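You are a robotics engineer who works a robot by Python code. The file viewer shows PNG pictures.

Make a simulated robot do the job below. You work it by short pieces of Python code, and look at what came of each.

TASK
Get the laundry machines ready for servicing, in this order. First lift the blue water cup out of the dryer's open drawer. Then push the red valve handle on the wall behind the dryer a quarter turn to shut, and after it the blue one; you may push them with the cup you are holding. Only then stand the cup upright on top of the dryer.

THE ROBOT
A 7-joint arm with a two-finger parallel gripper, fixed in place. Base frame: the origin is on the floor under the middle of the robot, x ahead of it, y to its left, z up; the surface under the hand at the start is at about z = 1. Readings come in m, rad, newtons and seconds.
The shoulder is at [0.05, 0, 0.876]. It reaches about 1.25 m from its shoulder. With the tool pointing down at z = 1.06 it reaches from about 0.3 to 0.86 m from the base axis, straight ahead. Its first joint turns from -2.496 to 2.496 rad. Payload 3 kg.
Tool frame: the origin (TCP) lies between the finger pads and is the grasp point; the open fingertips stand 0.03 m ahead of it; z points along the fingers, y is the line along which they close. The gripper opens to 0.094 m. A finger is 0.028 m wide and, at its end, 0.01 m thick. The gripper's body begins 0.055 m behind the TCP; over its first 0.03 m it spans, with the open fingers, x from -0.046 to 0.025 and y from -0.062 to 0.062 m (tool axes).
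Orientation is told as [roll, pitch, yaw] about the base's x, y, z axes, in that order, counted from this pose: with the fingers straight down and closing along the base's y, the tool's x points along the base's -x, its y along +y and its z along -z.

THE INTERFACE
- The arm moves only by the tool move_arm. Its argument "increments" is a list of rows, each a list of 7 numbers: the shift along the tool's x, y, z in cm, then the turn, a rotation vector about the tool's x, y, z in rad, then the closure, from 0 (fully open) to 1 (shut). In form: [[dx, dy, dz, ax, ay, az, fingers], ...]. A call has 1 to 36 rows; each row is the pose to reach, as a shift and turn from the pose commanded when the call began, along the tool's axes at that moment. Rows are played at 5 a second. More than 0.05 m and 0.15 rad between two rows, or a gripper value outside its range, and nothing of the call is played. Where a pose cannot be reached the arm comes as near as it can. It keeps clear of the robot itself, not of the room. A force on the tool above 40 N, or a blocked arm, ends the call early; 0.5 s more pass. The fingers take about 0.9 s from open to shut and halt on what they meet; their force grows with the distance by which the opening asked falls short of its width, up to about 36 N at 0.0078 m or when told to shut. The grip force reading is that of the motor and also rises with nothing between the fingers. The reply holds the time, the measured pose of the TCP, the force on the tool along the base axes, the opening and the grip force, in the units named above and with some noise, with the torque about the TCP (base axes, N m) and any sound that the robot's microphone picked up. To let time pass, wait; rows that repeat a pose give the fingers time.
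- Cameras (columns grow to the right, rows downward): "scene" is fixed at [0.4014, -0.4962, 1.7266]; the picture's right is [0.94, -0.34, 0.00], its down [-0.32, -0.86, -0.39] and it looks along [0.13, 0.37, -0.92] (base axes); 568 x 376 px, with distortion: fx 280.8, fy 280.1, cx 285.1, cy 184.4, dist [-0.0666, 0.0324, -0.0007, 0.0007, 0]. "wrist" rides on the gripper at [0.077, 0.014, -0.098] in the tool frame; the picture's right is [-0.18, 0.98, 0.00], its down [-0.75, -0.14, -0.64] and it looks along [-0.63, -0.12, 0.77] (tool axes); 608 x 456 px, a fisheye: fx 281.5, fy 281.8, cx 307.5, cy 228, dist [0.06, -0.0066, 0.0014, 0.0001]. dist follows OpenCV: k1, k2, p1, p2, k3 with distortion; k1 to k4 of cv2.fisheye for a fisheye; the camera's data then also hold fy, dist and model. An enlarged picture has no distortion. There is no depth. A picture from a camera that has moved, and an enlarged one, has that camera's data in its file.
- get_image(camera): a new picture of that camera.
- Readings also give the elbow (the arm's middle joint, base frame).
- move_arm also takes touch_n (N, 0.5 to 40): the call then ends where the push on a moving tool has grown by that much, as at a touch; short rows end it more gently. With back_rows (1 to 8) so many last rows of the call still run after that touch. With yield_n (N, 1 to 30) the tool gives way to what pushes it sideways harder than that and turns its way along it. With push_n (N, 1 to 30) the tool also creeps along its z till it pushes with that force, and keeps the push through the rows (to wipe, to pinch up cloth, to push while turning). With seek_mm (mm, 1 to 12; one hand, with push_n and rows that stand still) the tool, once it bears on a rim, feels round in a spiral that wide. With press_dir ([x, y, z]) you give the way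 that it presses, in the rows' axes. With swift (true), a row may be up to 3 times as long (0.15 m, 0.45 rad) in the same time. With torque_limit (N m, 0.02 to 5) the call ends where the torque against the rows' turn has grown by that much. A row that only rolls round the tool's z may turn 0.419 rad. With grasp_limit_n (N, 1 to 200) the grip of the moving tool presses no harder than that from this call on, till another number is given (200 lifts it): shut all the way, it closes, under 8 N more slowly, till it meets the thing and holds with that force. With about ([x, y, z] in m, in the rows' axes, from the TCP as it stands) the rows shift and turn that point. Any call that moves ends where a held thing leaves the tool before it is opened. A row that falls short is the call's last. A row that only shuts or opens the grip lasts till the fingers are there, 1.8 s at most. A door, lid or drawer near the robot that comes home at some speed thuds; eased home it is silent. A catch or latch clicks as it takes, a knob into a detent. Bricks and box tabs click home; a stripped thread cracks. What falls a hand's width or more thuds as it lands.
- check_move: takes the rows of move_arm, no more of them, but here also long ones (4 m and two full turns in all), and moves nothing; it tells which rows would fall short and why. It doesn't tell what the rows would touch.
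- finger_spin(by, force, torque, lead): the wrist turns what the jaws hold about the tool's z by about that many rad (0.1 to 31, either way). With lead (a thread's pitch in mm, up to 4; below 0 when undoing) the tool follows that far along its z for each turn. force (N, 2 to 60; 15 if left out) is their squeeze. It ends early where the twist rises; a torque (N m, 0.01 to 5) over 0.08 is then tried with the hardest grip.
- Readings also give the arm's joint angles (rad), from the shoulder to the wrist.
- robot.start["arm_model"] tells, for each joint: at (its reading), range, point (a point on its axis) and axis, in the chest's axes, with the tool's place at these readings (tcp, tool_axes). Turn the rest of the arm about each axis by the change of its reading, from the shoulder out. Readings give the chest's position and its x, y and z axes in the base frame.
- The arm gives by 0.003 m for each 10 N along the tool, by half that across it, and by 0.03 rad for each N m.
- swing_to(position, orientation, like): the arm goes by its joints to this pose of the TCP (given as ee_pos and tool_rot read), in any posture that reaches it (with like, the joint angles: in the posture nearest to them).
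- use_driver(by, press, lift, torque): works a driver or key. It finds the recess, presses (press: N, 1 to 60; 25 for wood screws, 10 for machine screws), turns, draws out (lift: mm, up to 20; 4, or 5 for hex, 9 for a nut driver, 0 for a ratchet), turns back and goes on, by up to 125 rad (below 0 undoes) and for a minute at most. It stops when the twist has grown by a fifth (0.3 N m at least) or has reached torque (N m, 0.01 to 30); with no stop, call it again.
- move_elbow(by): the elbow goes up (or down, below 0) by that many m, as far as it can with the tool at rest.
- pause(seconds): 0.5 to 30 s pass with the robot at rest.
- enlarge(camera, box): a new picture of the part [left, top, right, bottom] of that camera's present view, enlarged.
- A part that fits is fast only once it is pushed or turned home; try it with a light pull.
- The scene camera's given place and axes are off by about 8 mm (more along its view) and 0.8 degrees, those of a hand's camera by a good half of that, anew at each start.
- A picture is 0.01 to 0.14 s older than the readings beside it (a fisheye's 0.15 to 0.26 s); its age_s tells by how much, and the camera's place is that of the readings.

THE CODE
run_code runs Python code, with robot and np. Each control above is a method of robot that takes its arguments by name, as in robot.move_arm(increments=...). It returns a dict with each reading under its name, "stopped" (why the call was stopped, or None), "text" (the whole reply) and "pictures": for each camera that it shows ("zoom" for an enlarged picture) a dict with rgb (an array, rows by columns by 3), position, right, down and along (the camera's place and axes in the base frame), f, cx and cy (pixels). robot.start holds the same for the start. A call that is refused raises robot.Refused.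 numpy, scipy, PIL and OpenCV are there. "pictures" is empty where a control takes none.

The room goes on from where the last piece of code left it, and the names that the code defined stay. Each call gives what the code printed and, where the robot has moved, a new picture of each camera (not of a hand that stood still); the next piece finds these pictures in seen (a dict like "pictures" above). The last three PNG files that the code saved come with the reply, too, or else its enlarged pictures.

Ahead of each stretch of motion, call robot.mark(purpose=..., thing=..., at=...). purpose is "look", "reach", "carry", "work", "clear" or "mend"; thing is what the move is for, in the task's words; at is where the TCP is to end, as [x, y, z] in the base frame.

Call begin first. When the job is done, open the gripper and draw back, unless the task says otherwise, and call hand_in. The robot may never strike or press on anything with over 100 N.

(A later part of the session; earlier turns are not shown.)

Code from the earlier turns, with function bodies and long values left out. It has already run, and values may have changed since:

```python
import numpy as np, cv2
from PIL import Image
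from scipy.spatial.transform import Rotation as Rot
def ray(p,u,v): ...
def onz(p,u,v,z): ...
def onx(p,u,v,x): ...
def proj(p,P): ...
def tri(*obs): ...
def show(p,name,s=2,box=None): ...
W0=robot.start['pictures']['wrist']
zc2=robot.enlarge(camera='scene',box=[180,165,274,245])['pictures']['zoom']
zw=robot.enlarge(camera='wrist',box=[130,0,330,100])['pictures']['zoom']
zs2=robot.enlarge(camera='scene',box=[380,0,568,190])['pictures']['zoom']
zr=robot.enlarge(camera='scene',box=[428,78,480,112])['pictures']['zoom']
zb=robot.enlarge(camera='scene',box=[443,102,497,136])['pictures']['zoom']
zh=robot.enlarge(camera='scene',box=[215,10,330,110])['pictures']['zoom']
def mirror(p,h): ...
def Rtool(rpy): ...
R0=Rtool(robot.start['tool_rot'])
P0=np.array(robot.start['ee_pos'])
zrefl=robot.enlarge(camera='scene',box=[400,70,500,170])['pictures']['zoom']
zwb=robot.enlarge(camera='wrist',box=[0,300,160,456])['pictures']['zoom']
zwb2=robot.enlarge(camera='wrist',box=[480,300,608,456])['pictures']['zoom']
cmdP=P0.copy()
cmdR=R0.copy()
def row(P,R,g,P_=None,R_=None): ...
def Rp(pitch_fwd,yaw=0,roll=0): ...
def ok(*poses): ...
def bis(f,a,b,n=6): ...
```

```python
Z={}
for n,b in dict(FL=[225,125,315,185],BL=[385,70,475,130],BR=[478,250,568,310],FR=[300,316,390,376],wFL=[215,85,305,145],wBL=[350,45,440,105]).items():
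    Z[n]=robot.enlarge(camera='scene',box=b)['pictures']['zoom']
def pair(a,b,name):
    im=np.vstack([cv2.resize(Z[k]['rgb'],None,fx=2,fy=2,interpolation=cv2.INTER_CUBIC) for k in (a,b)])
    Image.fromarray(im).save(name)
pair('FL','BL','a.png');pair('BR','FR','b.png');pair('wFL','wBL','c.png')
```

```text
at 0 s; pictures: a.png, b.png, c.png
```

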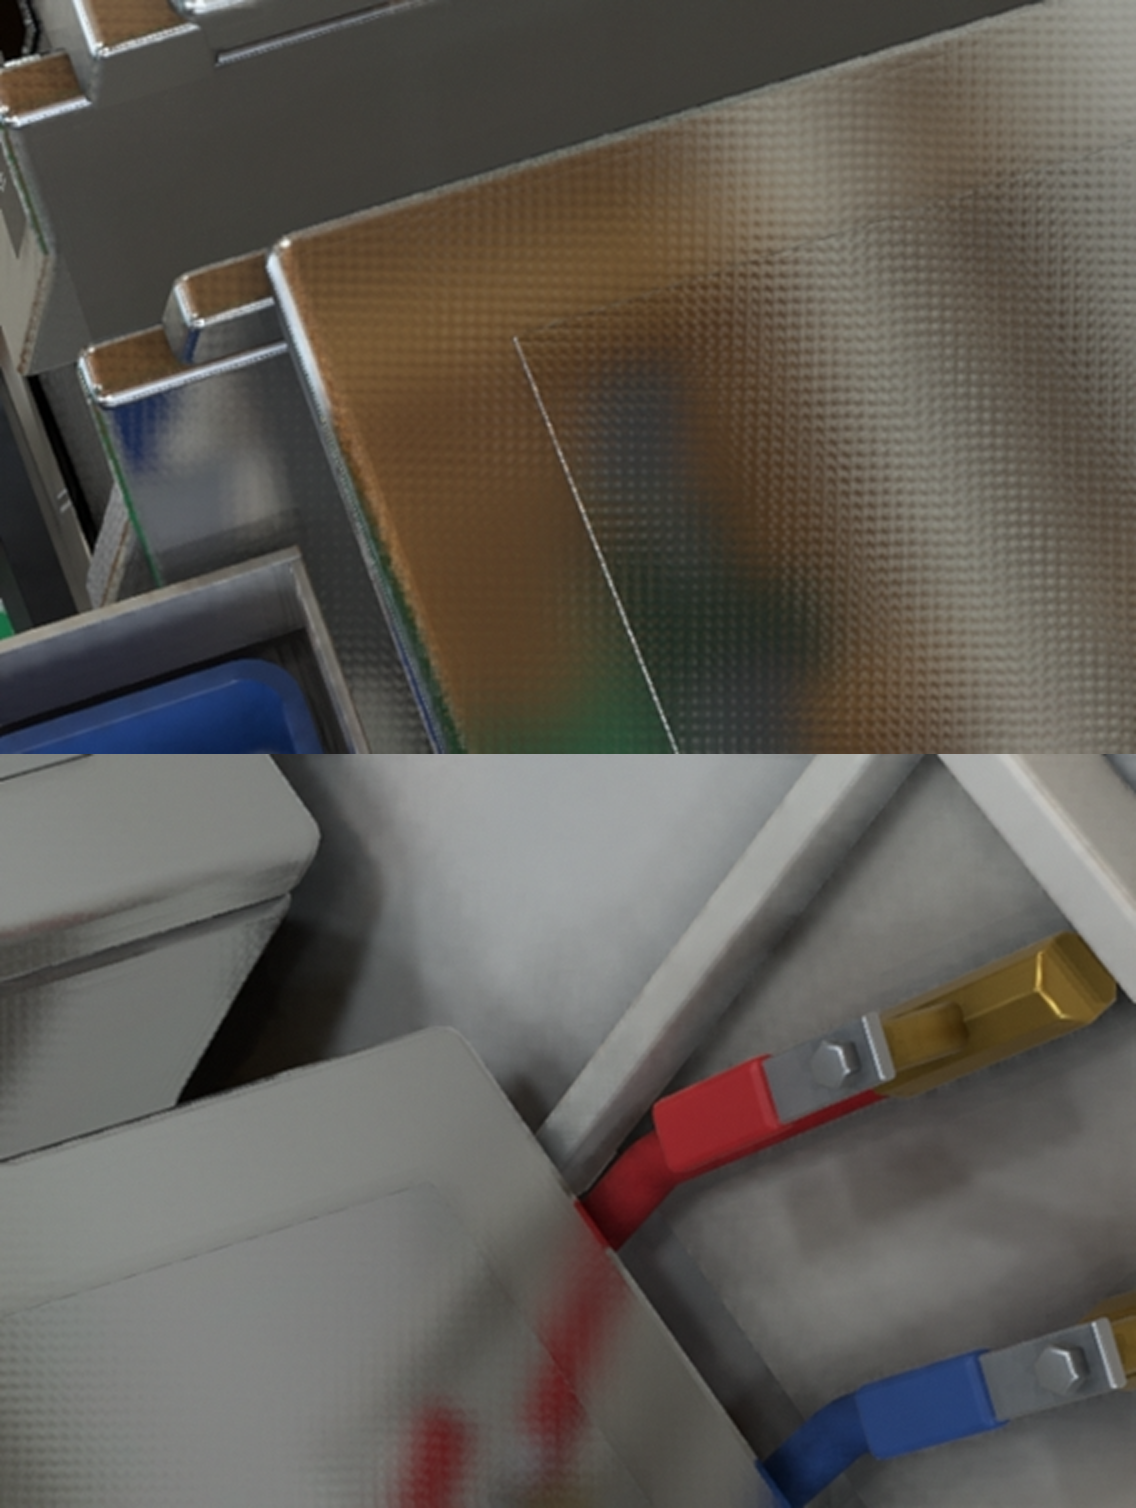

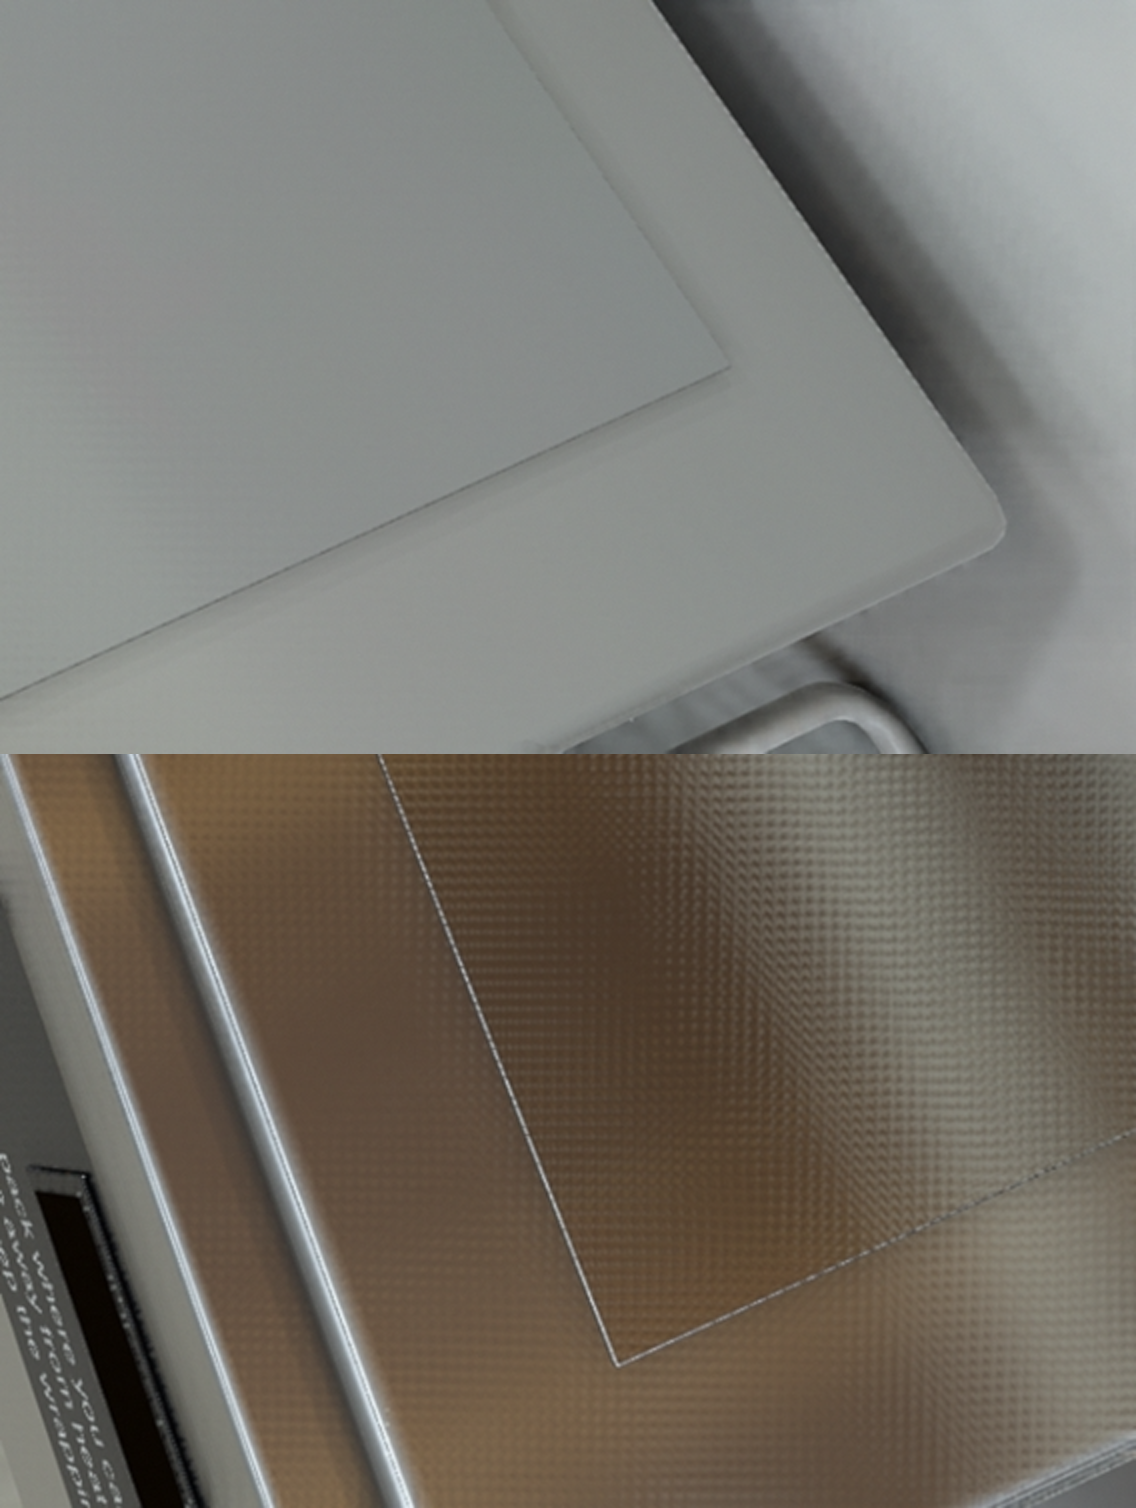

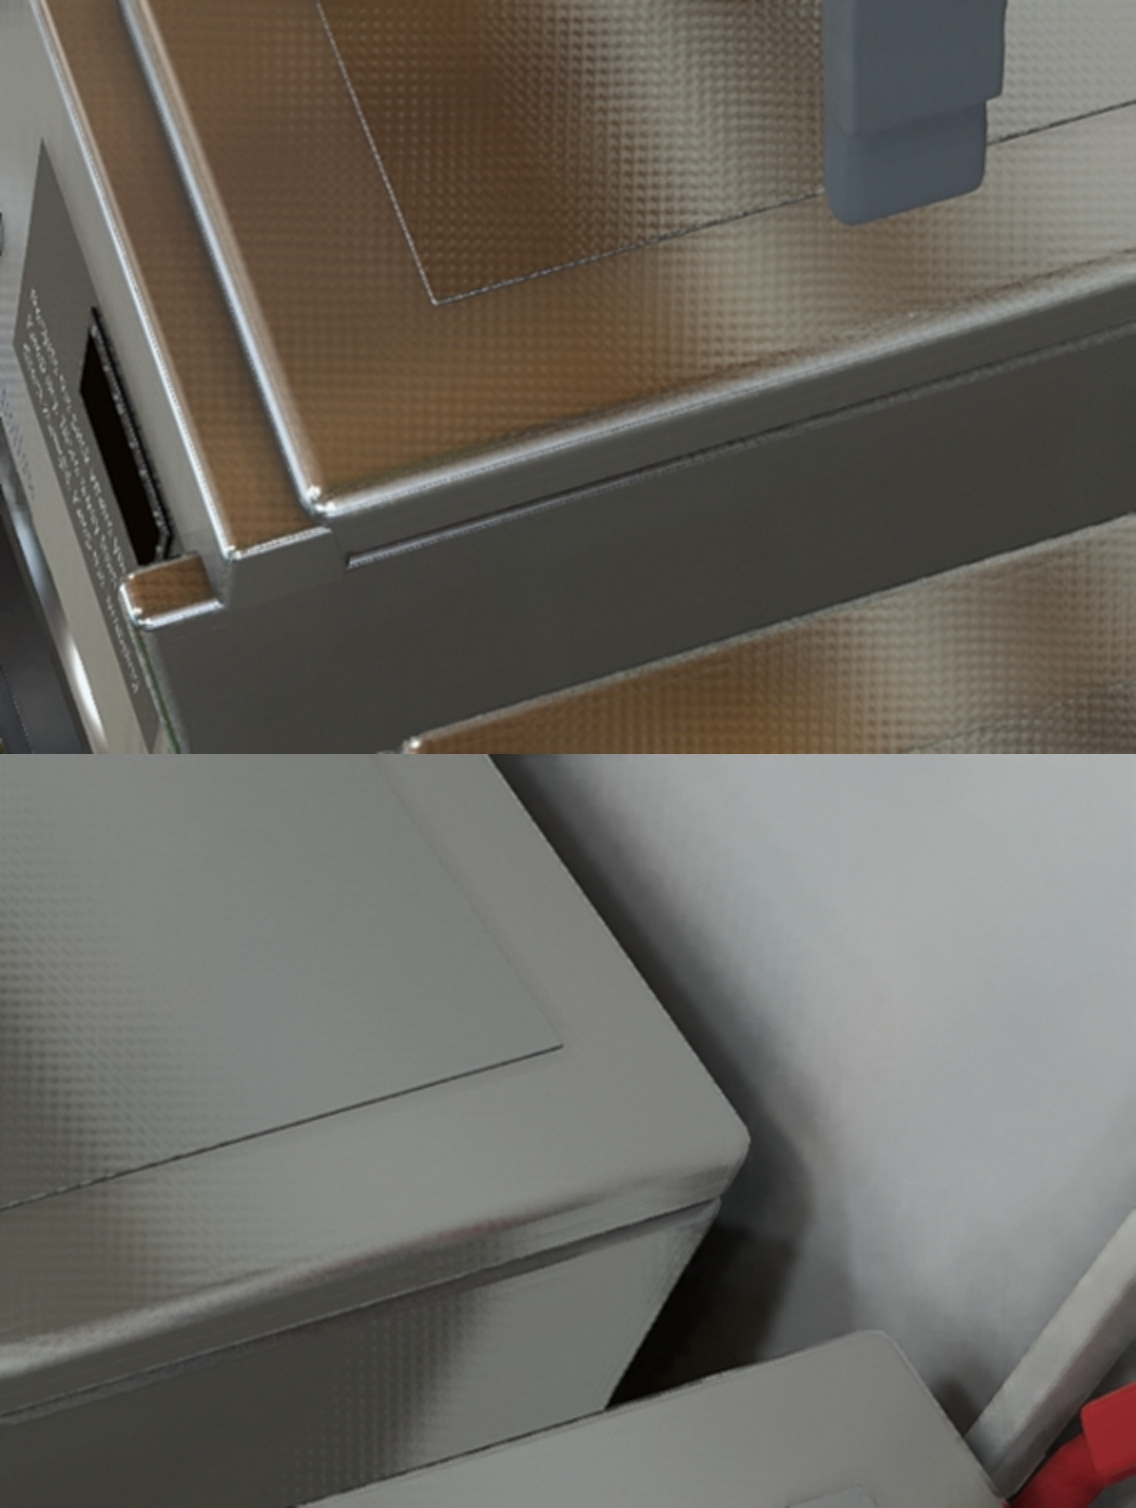

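```python
from scipy.optimize import least_squares
def adj(p,dv,Rw=None):
    q=dict(p); t=np.array(dv[:3]); r=np.array(dv[3:6])
    if Rw is not None: t=Rw@t; r=Rw@r
    Rr=Rot.from_rotvec(r).as_matrix()
    q['position']=np.array(p['position'])+t
    for k in('right','down','along'): q[k]=Rr@np.array(p[k])
    return q
def angres(p,uv,X):
    o,d=ray(p,*uv); e=(X-o)/np.linalg.norm(X-o); return np.cross(d,e)
def res(v,pr=False):
    s=v[:6];w=v[6:12];x0,x1,y0,y1,h,yw,hw,xw0,xw1,psi,xd,yd0,yd1,hd,ya,yb=v[12:28]
    Rz=Rot.from_euler('z',psi).as_matrix()
    A=lambda p:adj(p,s);B=lambda p:adj(p,w,R0)
    P=lambda *a:Rz@np.array(a)
    r=[s[:3]/0.006,s[3:]/0.009,w[:3]/0.003,w[3:]/0.005,[psi/0.02]]
    sg=0.0008
    for p,uv,X,k in [(A(Z['FL']),(515/2,338/2),P(x0,y0,h),1),(B(zw),(437,377.5),P(x0,y0,h),1.5),
        (A(Z['BL']),(215,427/2),P(x1,y0,h),1.5),(A(Z['BR']),(729/2,367/2),P(x1,y1,h),1),(A(Z['FR']),(309,611/2),P(x0,y1,h),1),
        (A(Z['wFL']),(218,151.5),P(xw0,yw,hw),1),(B(W0),(403.5,31.5),P(xw0,yw,hw),3),(A(Z['wBL']),(563/2,146),P(xw1,yw,hw),1),
        (A(zc2),(385,19),P(xd,yd0,hd),3),(B(zw),(452,218),P(xd,yd0,hd),4),(A(zc2),(460,254),P(xd,yd1,hd),3),(B(zw),(146,298),P(xd,yd1,hd),4),
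        (B(zw),(0,479),P(x0,ya,h),1.5),(B(W0),(0,165),P(x0,yb,h),5),
        (A(zh),(339,344),P0+R0@[0,-0.057,0.03],4),(A(zh),(264,228.5),P0+R0@[0.014,0.047,0.03],4)]:
        r.append(angres(p,uv,X)/(sg*k))
        if pr: print(np.linalg.norm(r[-1]).round(2),end=' ')
    r.append([(hw-h)/0.003,(xw1-xw0-x1+x0)/0.001])
    return np.concatenate(r)
v0=np.r_[np.zeros(12),0.49,1.0,-0.09,-0.67,1.0,0.06,1.0,0.49,1.0,0,0.43,-0.08,-0.26,0.92,-0.3,-0.6]
o=least_squares(res,v0,x_scale=0.01);res(o.x,True);print();print(o.x,o.cost)
J=o.jac;print(np.sqrt(np.diag(np.linalg.inv(J.T@J))))
sv=o.x[:6].copy();wv=o.x[6:12].copy();H=o.x[16]
A=lambda p:adj(p,sv)
for a,b in (((508,220),(335,437)),((637,395),(438,597))):
    print(tri((A(zrefl),a[0]/2,a[1]/2),(mirror(A(zrefl),H),b[0]/2,b[1]/2)))
print('cup BL',tri((A(zc2),380,62),(adj(zw,wv,R0),378,200)))
print('cup BR',tri((A(zc2),428,217),(adj(zw,wv,R0),178,248)))
```

```text
0.23 0.04 0.78 0.52 0.39 0.29 0.54 0.23 0.23 0.85 2.17 0.63 0.12 0.59 0.34 0.15 
[ 0.0038  0.0002  0.0022 -0.0142 -0.0087 -0.0042  0.     -0.0003  0.0004
  0.      0.0024 -0.0004  0.5011  1.0285 -0.0998 -0.6819  1.0035  0.0643
  1.0042  0.5013  1.0288 -0.0008  0.4396 -0.0874 -0.2663  0.9054 -0.335
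 -0.657 ] 6.221405825970236
[0.0028 0.0041 0.0045 0.0032 0.0026 0.0043 0.0019 0.0027 0.0026 0.0048
 0.0044 0.0041 0.0017 0.0066 0.0034 0.0064 0.0055 0.0048 0.0062 0.0018
 0.0068 0.0044 0.002  0.0038 0.0037 0.0072 0.0042 0.0103]
(array([ 1.0416, -0.1472,  1.0788]), [0.0003, 0.0003])
(array([ 1.0414, -0.2372,  1.0797]), [0.0008, 0.0008])
cup BL (array([ 0.4275, -0.1221,  0.9141]), [0.0007, 0.0007])
cup BR (array([ 0.4241, -0.2361,  0.9083]), [0.0009, 0.0009])
at 0 s; pictures: none, as the robot has not moved
```

```python
a=A(zc2)
zr_=0.91
print('rim outer edges')
for n,pts in dict(left=[(380,227),(700,124)],far=[(783,165),(858,385)],right=[(460,581),(820,457)],near=[(332,290),(400,550)]).items():
    print(n,[onz(a,u/2,v/2,zr_) for u,v in pts])
print('rim inner')
for n,pts in dict(left=[(385,245),(700,143)],far=[(765,170),(840,390)],right=[(470,558),(810,440)],near=[(350,290),(418,545)]).items():
    print(n,[onz(a,u/2,v/2,zr_) for u,v in pts])
def ony(p,u,v,y):
    o,d=ray(p,u,v); return o+d*(y-o[1])/d[1]
for y in(-0.238,-0.234,-0.23): print('outer bottom right',ony(a,490/2,600/2,y),ony(a,830/2,481/2,y))
for y in(-0.124,-0.128): print('inner bottom left',ony(a,560/2,245/2,y))
for n,(u,v) in dict(FL=(275,195),BL=(770,38),BR=(920,508),FR=(410,688)).items(): print('drawer',n,onz(a,u/2,v/2,0.905))
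print('drawer floor',ony(a,310/2,243/2,-0.091),ony(a,775/2,95/2,-0.091))
print('drawer right inner',onz(a,430/2,677/2,0.905),onz(a,900/2,508/2,0.905))
for xx in (0.262,0.266): print('front top',onx(a,172/2,47/2,xx),onx(a,335/2,690/2,xx))
for z in (0.98,0.99): print('front top z',onz(a,172/2,47/2,z),onz(a,335/2,690/2,z),onz(a,243/2,722/2,z))
print('dryer edge',onz(a,815/2,0,1.0),onz(a,1095/2,754/2,1.0),'panel',onz(a,922/2,510/2,0.99),onz(a,985/2,485/2,0.99))
print('dryer back',onz(A(Z['BL']),228,(1022-754)/2,H),onz(A(Z['BR']),505,265,H))
XH=1.041
for nm,p,pts in (('red',A(zr),dict(bolt=(505,373),tipL=(201,440),tipR=(240,560),slvL=(368,362),slvR=(402,487),topL=(565,288),topR=(598,400))),
                 ('blue',A(zb),dict(bolt=(553,387),tipL=(222,420),tipR=(260,540),slvL=(408,360),slvR=(445,487),topL=(617,310),topR=(648,420)))):
    for n,(u,v) in pts.items(): print(nm,n,onx(p,u/2,v/2,XH-(0.003 if n=='bolt' else -0.002 if n[:3]=='top' else 0)))
for x in (1.07,1.08,1.09,1.10,1.12):
    print(x,'stem base',onx(A(zr),715/2,305/2,x),'frame',onx(A(zs2),650/2,255/2,x),onx(A(zs2),872/2,530/2,x),'body top',onx(A(zr),930/2,220/2,x))
```

```text
rim outer edges
left [array([ 0.2956, -0.1126,  0.91  ]), array([ 0.4076, -0.113 ,  0.91  ])]
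far [array([ 0.4297, -0.1373,  0.91  ]), array([ 0.4291, -0.2207,  0.91  ])]
right [array([ 0.2896, -0.2395,  0.91  ]), array([ 0.4098, -0.2398,  0.91  ])]
near [array([ 0.2751, -0.1291,  0.91  ]), array([ 0.2742, -0.2231,  0.91  ])]
rim inner
left [array([ 0.2956, -0.1195,  0.91  ]), array([ 0.4055, -0.1198,  0.91  ])]
far [array([ 0.4234, -0.137 ,  0.91  ]), array([ 0.423 , -0.2203,  0.91  ])]
right [array([ 0.2945, -0.2333,  0.91  ]), array([ 0.4085, -0.2332,  0.91  ])]
near [array([ 0.2807, -0.1311,  0.91  ]), array([ 0.28  , -0.2235,  0.91  ])]
outer bottom right [ 0.2922 -0.238   0.8745] [ 0.4106 -0.238   0.8748]
outer bottom right [ 0.2905 -0.234   0.8613] [ 0.4107 -0.234   0.8616]
outer bottom right [ 0.2887 -0.23    0.848 ] [ 0.4108 -0.23    0.8484]
inner bottom left [ 0.3482 -0.124   0.8743]
inner bottom left [ 0.3488 -0.128   0.8835]
drawer FL [ 0.2644 -0.0867  0.905 ]
drawer BL [ 0.4401 -0.0876  0.905 ]
drawer BR [ 0.435  -0.2658  0.905 ]
drawer FR [ 0.2653 -0.2659  0.905 ]
drawer floor [ 0.2656 -0.091   0.8693] [ 0.4365 -0.091   0.8666]
drawer right inner [ 0.2721 -0.2646  0.905 ] [ 0.4289 -0.2636  0.905 ]
front top [ 0.262  -0.0735  0.9977] [ 0.262  -0.2862  1.0016]
front top [ 0.266  -0.0853  1.0181] [ 0.266  -0.2921  1.0219]
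front top z [ 0.2585 -0.0633  0.98  ] [ 0.2577 -0.28    0.98  ] [ 0.231  -0.2799  0.98  ]
front top z [ 0.2605 -0.0691  0.99  ] [ 0.2597 -0.2829  0.99  ] [ 0.2333 -0.2828  0.99  ]
dryer edge [ 0.4531 -0.1269  1.    ] [ 0.4546 -0.3756  1.    ] panel [ 0.4323 -0.2903  0.99  ] [ 0.452  -0.2895  0.99  ]
dryer back [ 1.0642 -0.0553  1.0035] [ 1.0601 -0.728   1.0035]
red bolt [ 1.038  -0.1633  1.1151]
red tipL [ 1.041  -0.1318  1.0652]
red tipR [ 1.041  -0.1486  1.0585]
red slvL [ 1.041  -0.1448  1.0958]
red slvR [ 1.041  -0.1608  1.0882]
red topL [ 1.043  -0.1595  1.1254]
red topR [ 1.043  -0.1736  1.1192]
blue bolt [ 1.038  -0.2522  1.1149]
blue tipL [ 1.041  -0.2207  1.0647]
blue tipR [ 1.041  -0.2375  1.0578]
blue slvL [ 1.041  -0.2341  1.0961]
blue slvR [ 1.041  -0.2508  1.0887]
blue topL [ 1.043  -0.2487  1.1249]
blue topR [ 1.043  -0.2625  1.1187]
1.07 stem base [ 1.07   -0.1638  1.1165] frame [ 1.07   -0.0963  1.1574] [ 1.07   -0.3414  1.1585] body top [ 1.07   -0.1786  1.148 ]
1.08 stem base [ 1.08   -0.1588  1.1072] frame [ 1.08   -0.0903  1.1488] [ 1.08   -0.3391  1.15  ] body top [ 1.08   -0.1738  1.1393]
1.09 stem base [ 1.09   -0.1538  1.098 ] frame [ 1.09   -0.0843  1.1402] [ 1.09   -0.3368  1.1414] body top [ 1.09   -0.1691  1.1306]
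1.1 stem base [ 1.1    -0.1488  1.0888] frame [ 1.1    -0.0783  1.1316] [ 1.1    -0.3344  1.1328] body top [ 1.1    -0.1643  1.1218]
1.12 stem base [ 1.12   -0.1388  1.0704] frame [ 1.12   -0.0662  1.1144] [ 1.12   -0.3298  1.1156] body top [ 1.12   -0.1547  1.1044]
at 0 s; pictures: none, as the robot has not moved
```

```python
B=lambda p,R:adj(p,wv,R)
def tool_plane(p,u,v,axis,val,P=P0,R=R0):
    o,d=ray(p,u,v);o=R.T@(o-P);d=R.T@d
    return o+d*(val-o[axis])/d[axis]
w=B(W0,R0)
for uv in [(797,302),(828,298),(865,347),(893,351),(970,487),(1003,487),(820,355),(935,510)]:
    print('finger',uv,tool_plane(w,uv[0]/2,uv[1]/2,0,0.014))
print('body',tool_plane(w,1020/2,678/2,0,0.025),tool_plane(w,1110/2,880/2,0,0.025),tool_plane(w,245/2,738/2,0,0.025),tool_plane(w,1030/2,645/2,0,0.025))
for uv in [(787,320),(795,208),(752,140)]: print('box',tool_plane(A(zh),uv[0]/2,uv[1]/2,0,-0.046))
for uv in [(778,128),(790,10),(752,150),(738,195)]: print('wrist',tool_plane(A(zh),uv[0]/2,uv[1]/2,1,-0.03),tool_plane(A(zh),uv[0]/2,uv[1]/2,1,0))
def cup_pose(tip,yaw,tilt,xg,phi,zg=0.91):
    # pusher corner (near-left of the cup in the drawer) at tip; returns TCP pose and lowest cup point
    Rz=Rot.from_euler('z',yaw,degrees=True).as_matrix()
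    az=np.radians(-15); ax=np.array([np.sin(az),-np.cos(az),0])
    Rc=Rot.from_rotvec(ax*np.radians(tilt)).as_matrix()@Rz
    r=0.018; cc=np.array([0.2745+r,-0.113-r,0.91]); g=np.array([xg,-0.2365,zg])
    c=np.array(tip)-[r,0,0]
    P=c+Rc@(g-cc)
    low=min((c+Rc@(np.array([x,y,0.868])-cc))[2] for x in(0.28,0.424) for y in (-0.234,-0.119))
    return P,Rc@Rp(-phi),low
for xg,phi in ((0.335,25),(0.33,30),(0.345,22)):
    print(xg,phi,'grasp',ok(([xg+0.03,-0.2365,1.0],Rp(-phi)),([xg,-0.2365,0.91],Rp(-phi))))
    for tilt in (0,4):
        for y in (-0.10,-0.285):
            def f(x):
                P,R,low=cup_pose([x,y,1.082],-158,tilt,xg,phi)
                return ok(([0.6,-0.2,1.12],Rp(-phi,-80)),(P-[0.1,0,0],R),(P,R))[0]
            print('   tilt',tilt,'y',y,'max tip x',bis(f,1.0,1.128,5))
```

```text
finger (797, 302) [0.014  0.0482 0.0284]
finger (828, 298) [0.014  0.0563 0.0285]
finger (865, 347) [0.014  0.0565 0.0033]
finger (893, 351) [0.014  0.0618 0.0003]
finger (970, 487) [ 0.014   0.0586 -0.041 ]
finger (1003, 487) [ 0.014   0.0641 -0.0423]
finger (820, 355) [0.014  0.0461 0.0024]
finger (935, 510) [ 0.014   0.0509 -0.0443]
body [ 0.025   0.0448 -0.0773] [ 0.025   0.0461 -0.0984] [ 0.025  -0.0412 -0.0774] [ 0.025   0.0476 -0.0741]
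box [-0.046  -0.0139 -0.0569]
box [-0.046  -0.013  -0.0918]
box [-0.046   0.0176 -0.0891]
wrist [-0.0316 -0.03   -0.1308] [-0.0454 -0.     -0.1056]
wrist [-0.0325 -0.03   -0.1601] [-0.0463 -0.     -0.1369]
wrist [-0.0251 -0.03   -0.1266] [-0.0384  0.     -0.1011]
wrist [-0.0221 -0.03   -0.1151] [-0.0351  0.     -0.0887]
0.335 25 grasp (True, 'every row is in reach')
   tilt 0 y -0.1 max tip x 1.068
   tilt 0 y -0.285 max tip x 1.036
   tilt 4 y -0.1 max tip x 1.088
   tilt 4 y -0.285 max tip x 1.056
0.33 30 grasp (True, 'every row is in reach')
   tilt 0 y -0.1 max tip x 1.084
   tilt 0 y -0.285 max tip x 1.048
   tilt 4 y -0.1 max tip x 1.104
   tilt 4 y -0.285 max tip x 1.068
0.345 22 grasp (True, 'every row is in reach')
   tilt 0 y -0.1 max tip x 1.064
   tilt 0 y -0.285 max tip x 1.032
   tilt 4 y -0.1 max tip x 1.084
   tilt 4 y -0.285 max tip x 1.052
at 0 s; pictures: scene, wrist
```

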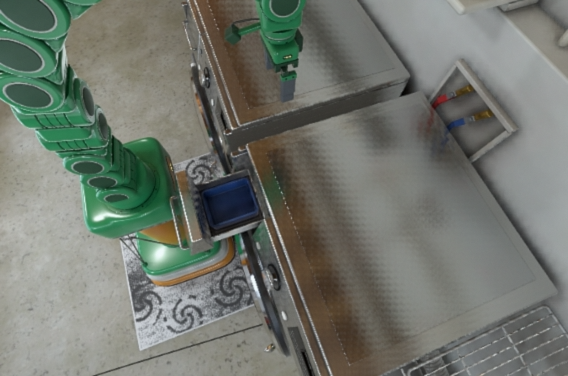

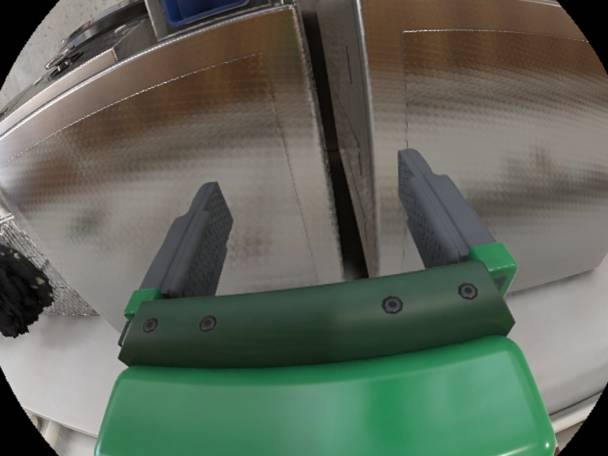

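```python
from scipy.spatial.transform import Slerp
cmdR=Rtool([0,0,0])
def ease(t): return t*t*(3-2*t)
def bez(pts,t):
    pts=[np.array(p,float) for p in pts]
    while len(pts)>1: pts=[a*(1-t)+b*t for a,b in zip(pts,pts[1:])]
    return pts[0]
def rinterp(Ra,Rb,t): return Ra@Rot.from_rotvec(t*Rot.from_matrix(Ra.T@Rb).as_rotvec()).as_matrix()
def steps(poses):
    Ps=[cmdP]+[p[0] for p in poses];Rs=[cmdR]+[p[1] for p in poses]
    return max(np.linalg.norm(np.array(a)-b) for a,b in zip(Ps,Ps[1:])),max(Rot.from_matrix(a.T@b).magnitude() for a,b in zip(Rs,Rs[1:]))
def go(poses,**kw):
    global cmdP,cmdR,last
    r=robot.move_arm(increments=[row(*p) for p in poses],**kw); last=r
    if r['stopped']: cmdP=np.array(r['ee_pos']);cmdR=Rtool(r['tool_rot'])
    else: cmdP=np.array(poses[-1][0],float);cmdR=np.array(poses[-1][1])
    print(r['text']); return r
def chk(poses): return robot.check_move(increments=[row(*p) for p in poses])['text']
PHI=32; RG=Rp(-PHI); pre=np.array([0.358,-0.2365,0.975])
N=15;poses=[]
for i in range(1,N+1):
    t=ease(i/N)
    poses.append((bez([cmdP,[0.47,-0.17,1.19],pre+[0.035,0,0.11],pre],t),rinterp(cmdR,RG,ease(min(1,i/(N-2)))),0.8*min(1,i/10)))
print(steps(poses),chk(poses))
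robot.mark(purpose='reach',thing='blue water cup',at=[0.325,-0.2365,0.91])
r=go(poses)
```

```text
(np.float64(0.04060120785914272), 0.06431581986411518) every row is in reach
t: 4.3
ee_pos: [0.3577, -0.2368, 0.973]
tool_rot: [-0.004, 0.562, 0.0]
wrist_force: [-0.4, -0.2, -0.8]
torque: [-0.03, 0.01, 0.02]
width: 0.0193
grip_force: 0.0
joint angles: [0.449, 0.124, 0.038, 0.492, -0.323, 0.443, -0.295]
elbow: [0.3501, -0.1656, 1.3982]
joints allow a turn about the tool's z of: [4.014, -3.142]
chest position: [0.001, -0.0015, 0.9628]
chest axes: [[1.0, -0.0004, -0.0004], [0.0004, 1.0, 0.0001], [0.0004, -0.0001, 1.0]]
at 4 s; pictures: scene, wrist
```

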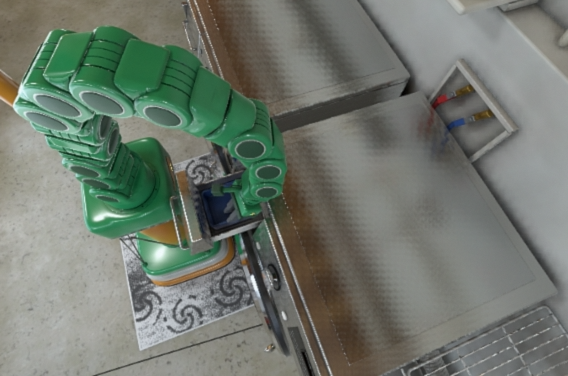

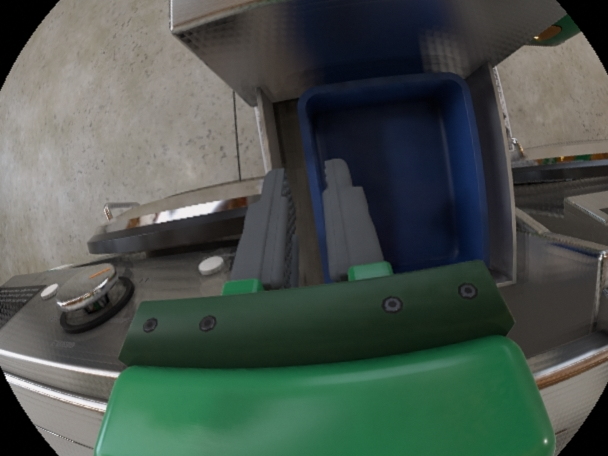

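```python
R1=Rtool(last['tool_rot']);P1=np.array(last['ee_pos'])
W1=robot.get_image(camera='wrist')['pictures']['wrist']
zw1=robot.enlarge(camera='wrist',box=[235,60,395,220])['pictures']['zoom']
zw1b=robot.enlarge(camera='wrist',box=[380,50,540,300])['pictures']['zoom']
zs1=robot.enlarge(camera='scene',box=[190,130,310,245])['pictures']['zoom']
def overlay(p,name,polys,s=2,cols=None):
    im=cv2.resize(np.ascontiguousarray(p['rgb']).astype(np.uint8),None,fx=s,fy=s,interpolation=cv2.INTER_CUBIC)
    for i,pl in enumerate(polys):
        uv=(proj(p,pl)+0.5)*s-0.5
        c=(cols or [(255,255,0),(255,0,255),(0,255,255),(255,128,0)]*5)[i]
        for q in uv:
            if np.all(np.abs(q)<1e4): cv2.circle(im,(int(round(q[0])),int(round(q[1]))),2,c,-1)
    Image.fromarray(im).save(name)
def rrect(x0,x1,y0,y1,z,r,n=8):
    pts=[]
    C=[(x1-r,y1-r,0),(x0+r,y1-r,90),(x0+r,y0+r,180),(x1-r,y0+r,270)]
    for k,(cx,cy,a0) in enumerate(C):
        for a in np.radians(a0+np.linspace(0,90,5)): pts.append([cx+r*np.cos(a),cy+r*np.sin(a),z])
        nx,ny,na=C[(k+1)%4]; e=np.array([nx+r*np.cos(np.radians(na)),ny+r*np.sin(np.radians(na)),z]); s0=np.array(pts[-1])
        for t in np.linspace(0,1,n+1)[1:-1]: pts.append(s0+(e-s0)*t)
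    return np.array(pts)
rim=rrect(0.2745,0.4295,-0.2397,-0.113,0.91,0.018)
drw=rrect(0.265,0.435,-0.264,-0.090,0.905,0.0001)
overlay(B(zw1,R1),'a.png',[rim,drw]);overlay(B(zw1b,R1),'b.png',[rim,drw]);show(zs1,'c.png')
```

```text
at 4 s; pictures: a.png, b.png, c.png
```

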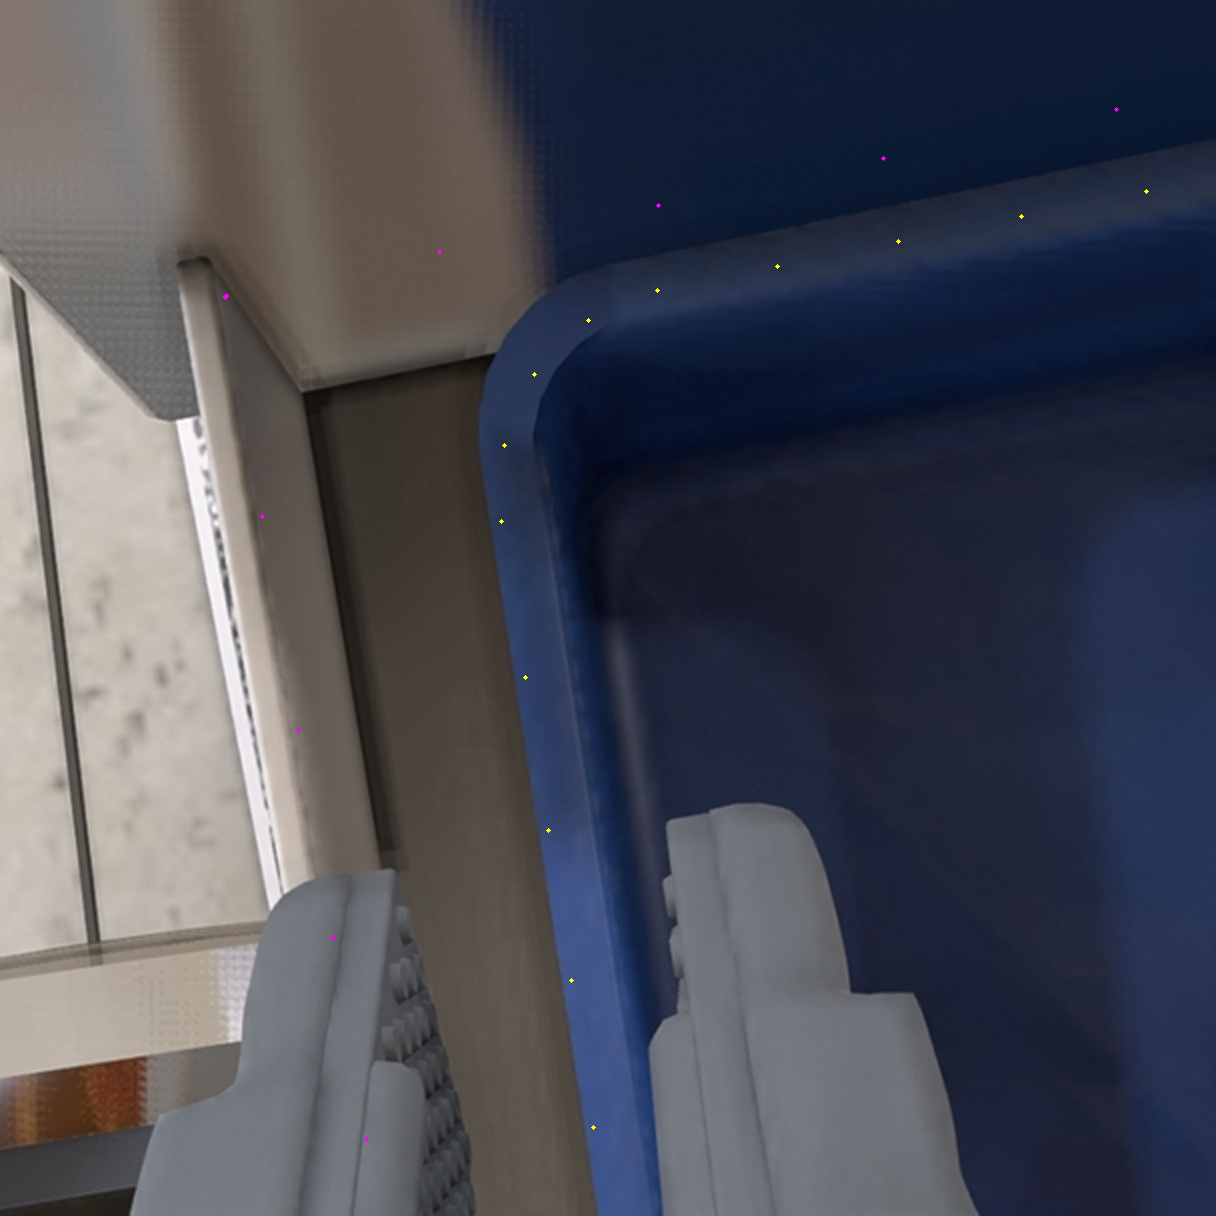

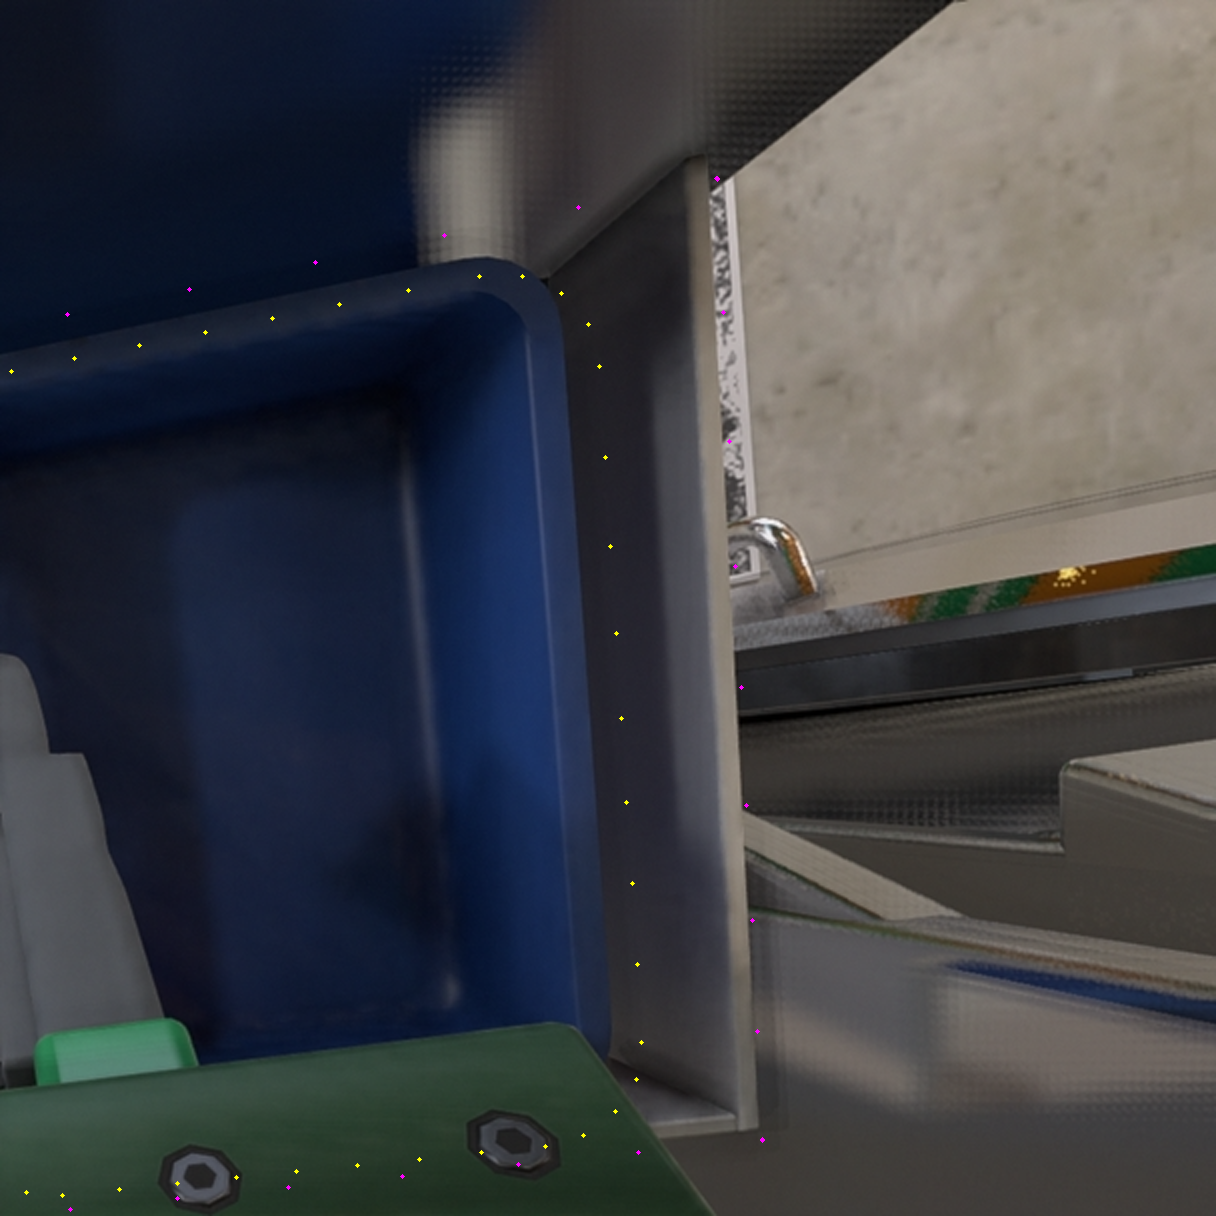

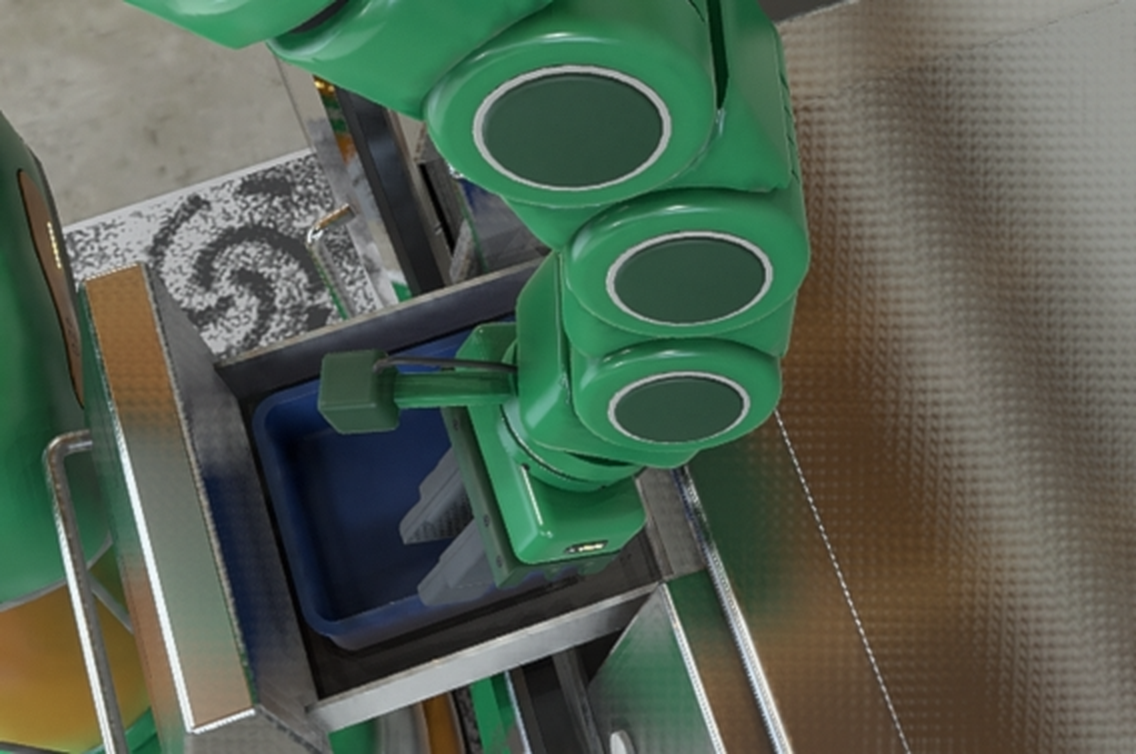

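```python
def lineres(p,uv,X0,dirn):
    o,d=ray(p,*uv); n=np.cross(dirn,X0-o); n/=np.linalg.norm(n); return d@n
ex=np.array([1.,0,0]);ey=np.array([0,1.,0])
def res2(v,pr=False):
    r=[res(v[:28],pr)]
    s=v[:6];w=v[6:12];psi=v[21];xd,yd0,yd1,hd=v[22:26]
    cx0,cx1,cy0,cy1,ch,xf,fl=v[28:35];e1=v[35:41];cpsi=v[41]
    r+= [e1[:3]/0.0006,e1[3:]/0.002,[cpsi/0.01]]
    Rz=Rot.from_euler('z',psi).as_matrix();P=lambda *a:Rz@np.array(a)
    Rc=Rot.from_euler('z',psi+cpsi).as_matrix();cen=np.array([0.35,-0.176,0]);C=lambda *a:cen+Rc@(np.array(a)-cen)
    a=adj(zc2,s);w0=adj(zw,w,R0);w1=adj(adj(zw1,w,R1),e1);w1b=adj(adj(zw1b,w,R1),e1)
    L=dict(left=(C(0.35,cy1,ch),Rc@ex),right=(C(0.35,cy0,ch),Rc@ex),near=(C(cx0,-0.17,ch),Rc@ey),far=(C(cx1,-0.17,ch),Rc@ey))
    obs=[(a,'left',[(380,227),(700,124)],0.001),(a,'far',[(783,165),(858,385)],0.001),(a,'right',[(460,581),(820,457)],0.001),(a,'near',[(332,290),(400,550)],0.001),
         (w0,'right',[(122,0),(305,425)],0.003),(w0,'far',[(430,500),(715,422)],0.003),(w0,'left',[(683,0),(765,310)],0.003),
         (w1,'right',[(482,470),(597,1210)],0.002),(w1,'near',[(640,260),(1210,140)],0.002),
         (w1b,'near',[(0,353),(450,262)],0.003),(w1b,'left',[(565,360),(609,1000)],0.003)]
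    for p,n,pts,sg in obs:
        q=[lineres(p,(u/2-.25,vv/2-.25),*L[n])/sg for u,vv in pts];r.append(q)
        if pr: print(n,np.round(q,1),end=' ')
    for p,uv,X,sg in [(w1,(180,263),P(xf,yd1-0.002,hd),0.004),(w1b,(708,157),P(xf,yd0+0.002,hd),0.004),(w1b,(757,1128),P(xd+0.002,yd0+0.002,hd),0.005),
                      (a,(275,195),P(xf,yd0,hd),0.003),(a,(410,688),P(xf,yd1,hd),0.003),
                      (w1,(303,392),P(xf,yd1+0.002,fl),0.004),(w1b,(545,280),P(xf,yd0-0.002,fl),0.004),(a,(310,243),P(xf,yd0-0.002,fl),0.003)]:
        q=angres(p,(uv[0]/2,uv[1]/2),X)/sg;r.append(q)
        if pr: print(np.linalg.norm(q).round(1),end=' ')
    return np.concatenate(r)
v1=np.r_[o.x,0.2745,0.4295,-0.2397,-0.113,0.91,0.265,0.868,np.zeros(7)]
o2=least_squares(res2,v1,x_scale=0.01);res2(o2.x,True);print();print(o2.x,o2.cost)
print(np.sqrt(np.diag(np.linalg.inv(o2.jac.T@o2.jac))))
```

```text
0.24 0.31 0.77 0.58 0.52 0.4 0.89 0.53 0.41 0.85 2.0 0.79 0.15 0.65 0.47 0.12 left [0.6 0.4] far [-0.1  0.3] right [-0.3 -0.4] near [-0.5  0.2] right [0.2 0. ] far [-0.2 -0. ] left [-0.8 -0. ] right [-0.1  0.3] near [-0.4  0.2] near [0.5 0. ] left [-0.3 -0.1] 0.6 0.2 0.2 0.2 0.6 0.4 0.3 0.4 
[ 0.001  -0.0038  0.0081 -0.0148 -0.0082 -0.0068  0.0002  0.0005 -0.0022
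 -0.0053  0.0039  0.0026  0.5009  1.0367 -0.097  -0.6881  0.9977  0.071
  0.9972  0.5012  1.0374 -0.0037  0.4379 -0.0838 -0.2657  0.8981 -0.3366
 -0.662   0.2703  0.4272 -0.2401 -0.1125  0.9051  0.2598  0.8555  0.0003
 -0.0001  0.0001  0.     -0.0008 -0.0002 -0.0014] 11.183742111045335
[0.0025 0.003  0.0029 0.0031 0.0024 0.0034 0.0018 0.0022 0.0021 0.003
 0.0035 0.0033 0.0017 0.0039 0.003  0.0035 0.003  0.0036 0.0035 0.0017
 0.0039 0.0033 0.0018 0.0032 0.0026 0.0035 0.003  0.0075 0.0019 0.0017
 0.0021 0.0024 0.0034 0.002  0.0041 0.0006 0.0006 0.0006 0.0019 0.0019
 0.0018 0.0037]
at 4 s; pictures: none, as the robot has not moved
```

```python
sv=o2.x[:6].copy();wv=o2.x[6:12].copy();H=o2.x[16]
G=np.array([0.322,-0.2368,0.903])
poses=[(bez([cmdP,cmdP*0.5+G*0.5+[-0.002,0,0.002],G],i/6),RG,0.8) for i in range(1,7)]
print(chk(poses))
r=go(poses,touch_n=8)
if not r['stopped']:
    r=go([(G,RG,1.0),(G,RG,1.0)])
```

```text
every row is in reach
t: 8.0
ee_pos: [0.3224, -0.2366, 0.903]
tool_rot: [-0.004, 0.562, 0.0]
wrist_force: [0.4, -0.9, 0.0]
torque: [0.0, -0.02, 0.02]
width: 0.0193
grip_force: 0.0
joint angles: [0.501, 0.147, 0.016, 0.541, -0.335, 0.354, -0.264]
elbow: [0.3636, -0.1787, 1.3518]
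joints allow a turn about the tool's z of: [4.014, -3.142]
chest position: [0.001, -0.0015, 0.9628]
chest axes: [[1.0, -0.0004, -0.0005], [0.0004, 1.0, 0.0001], [0.0005, -0.0001, 1.0]]
t: 8.8
ee_pos: [0.3228, -0.2367, 0.9025]
tool_rot: [-0.004, 0.563, 0.0]
wrist_force: [0.6, -0.1, -1.0]
mean force: [-0.03, -0.13, 0.01]
torque: [0.05, -0.05, -0.03]
width: 0.0064
grip_force: 36.2
joint angles: [0.499, 0.147, 0.016, 0.541, -0.335, 0.356, -0.264]
elbow: [0.3636, -0.1819, 1.3528]
joints allow a turn about the tool's z of: [4.014, -3.142]
chest position: [0.001, -0.0015, 0.9628]
chest axes: [[1.0, -0.0004, -0.0004], [0.0004, 1.0, 0.0001], [0.0004, -0.0001, 1.0]]
at 9 s; pictures: scene, wrist
```

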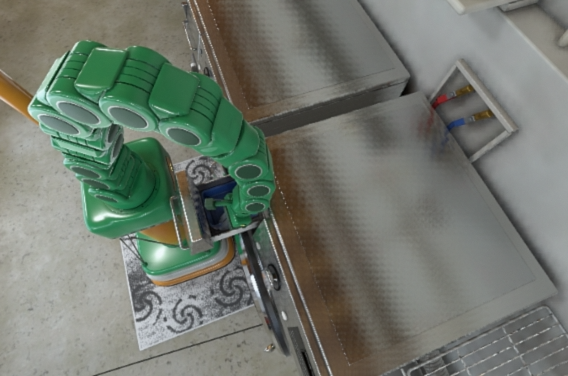

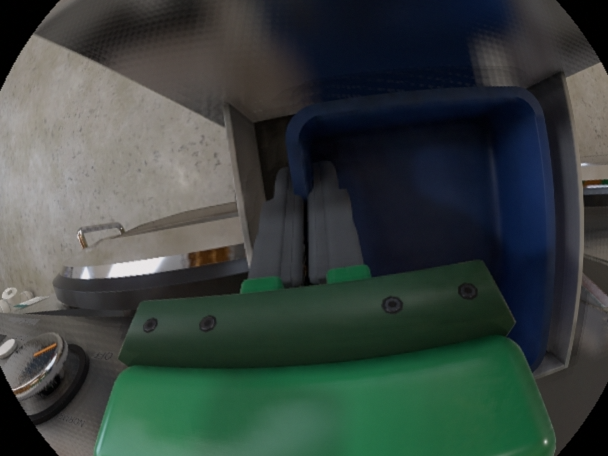

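```python
R2=Rtool(last['tool_rot']);P2=np.array(last['ee_pos'])
W2=robot.get_image(camera='wrist')['pictures']['wrist']
zw2=robot.enlarge(camera='wrist',box=[260,60,420,220])['pictures']['zoom']
zw2b=robot.enlarge(camera='wrist',box=[420,60,580,220])['pictures']['zoom']
L1=G+[0.010,0,0.19]
N=10
poses=[(bez([G,G+[0.008,0,0.04],L1-[0,0,0.05],L1],ease(i/N)),RG,1.0) for i in range(1,N+1)]
poses+= [poses[-1]]*0
print(steps(poses),chk(poses))
robot.mark(purpose='carry',thing='blue water cup',at=list(map(float,L1)))
r=go(poses)
R3=Rtool(last['tool_rot']);P3=np.array(last['ee_pos'])
W3=robot.get_image(camera='wrist')['pictures']['wrist']
zw3=robot.enlarge(camera='wrist',box=[260,60,420,220])['pictures']['zoom']
zw3b=robot.enlarge(camera='wrist',box=[420,60,580,220])['pictures']['zoom']
zs3=robot.enlarge(camera='scene',box=[170,110,320,230])['pictures']['zoom']
Image.fromarray(np.vstack([np.hstack([zw2['rgb'],zw2b['rgb']]),np.hstack([zw3['rgb'],zw3b['rgb']])])).save('a.png');show(zs3,'b.png')
```

```text
(np.float64(0.03218016218399563), 0.0) every row is in reach
t: 11.0
ee_pos: [0.3313, -0.2365, 1.0926]
tool_rot: [-0.004, 0.563, -0.002]
wrist_force: [0.1, 1.0, -1.2]
torque: [-0.05, 0.04, -0.02]
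width: 0.0064
grip_force: 35.8
joint angles: [0.44, 0.061, 0.058, 0.457, -0.344, 0.55, -0.367]
elbow: [0.2744, -0.1389, 1.4676]
joints allow a turn about the tool's z of: [4.014, -2.967]
chest position: [0.0009, -0.0014, 0.9628]
chest axes: [[1.0, -0.0004, -0.0004], [0.0004, 1.0, 0.0], [0.0004, 0.0, 1.0]]
at 11 s; pictures: scene, wrist, a.png, b.png
```

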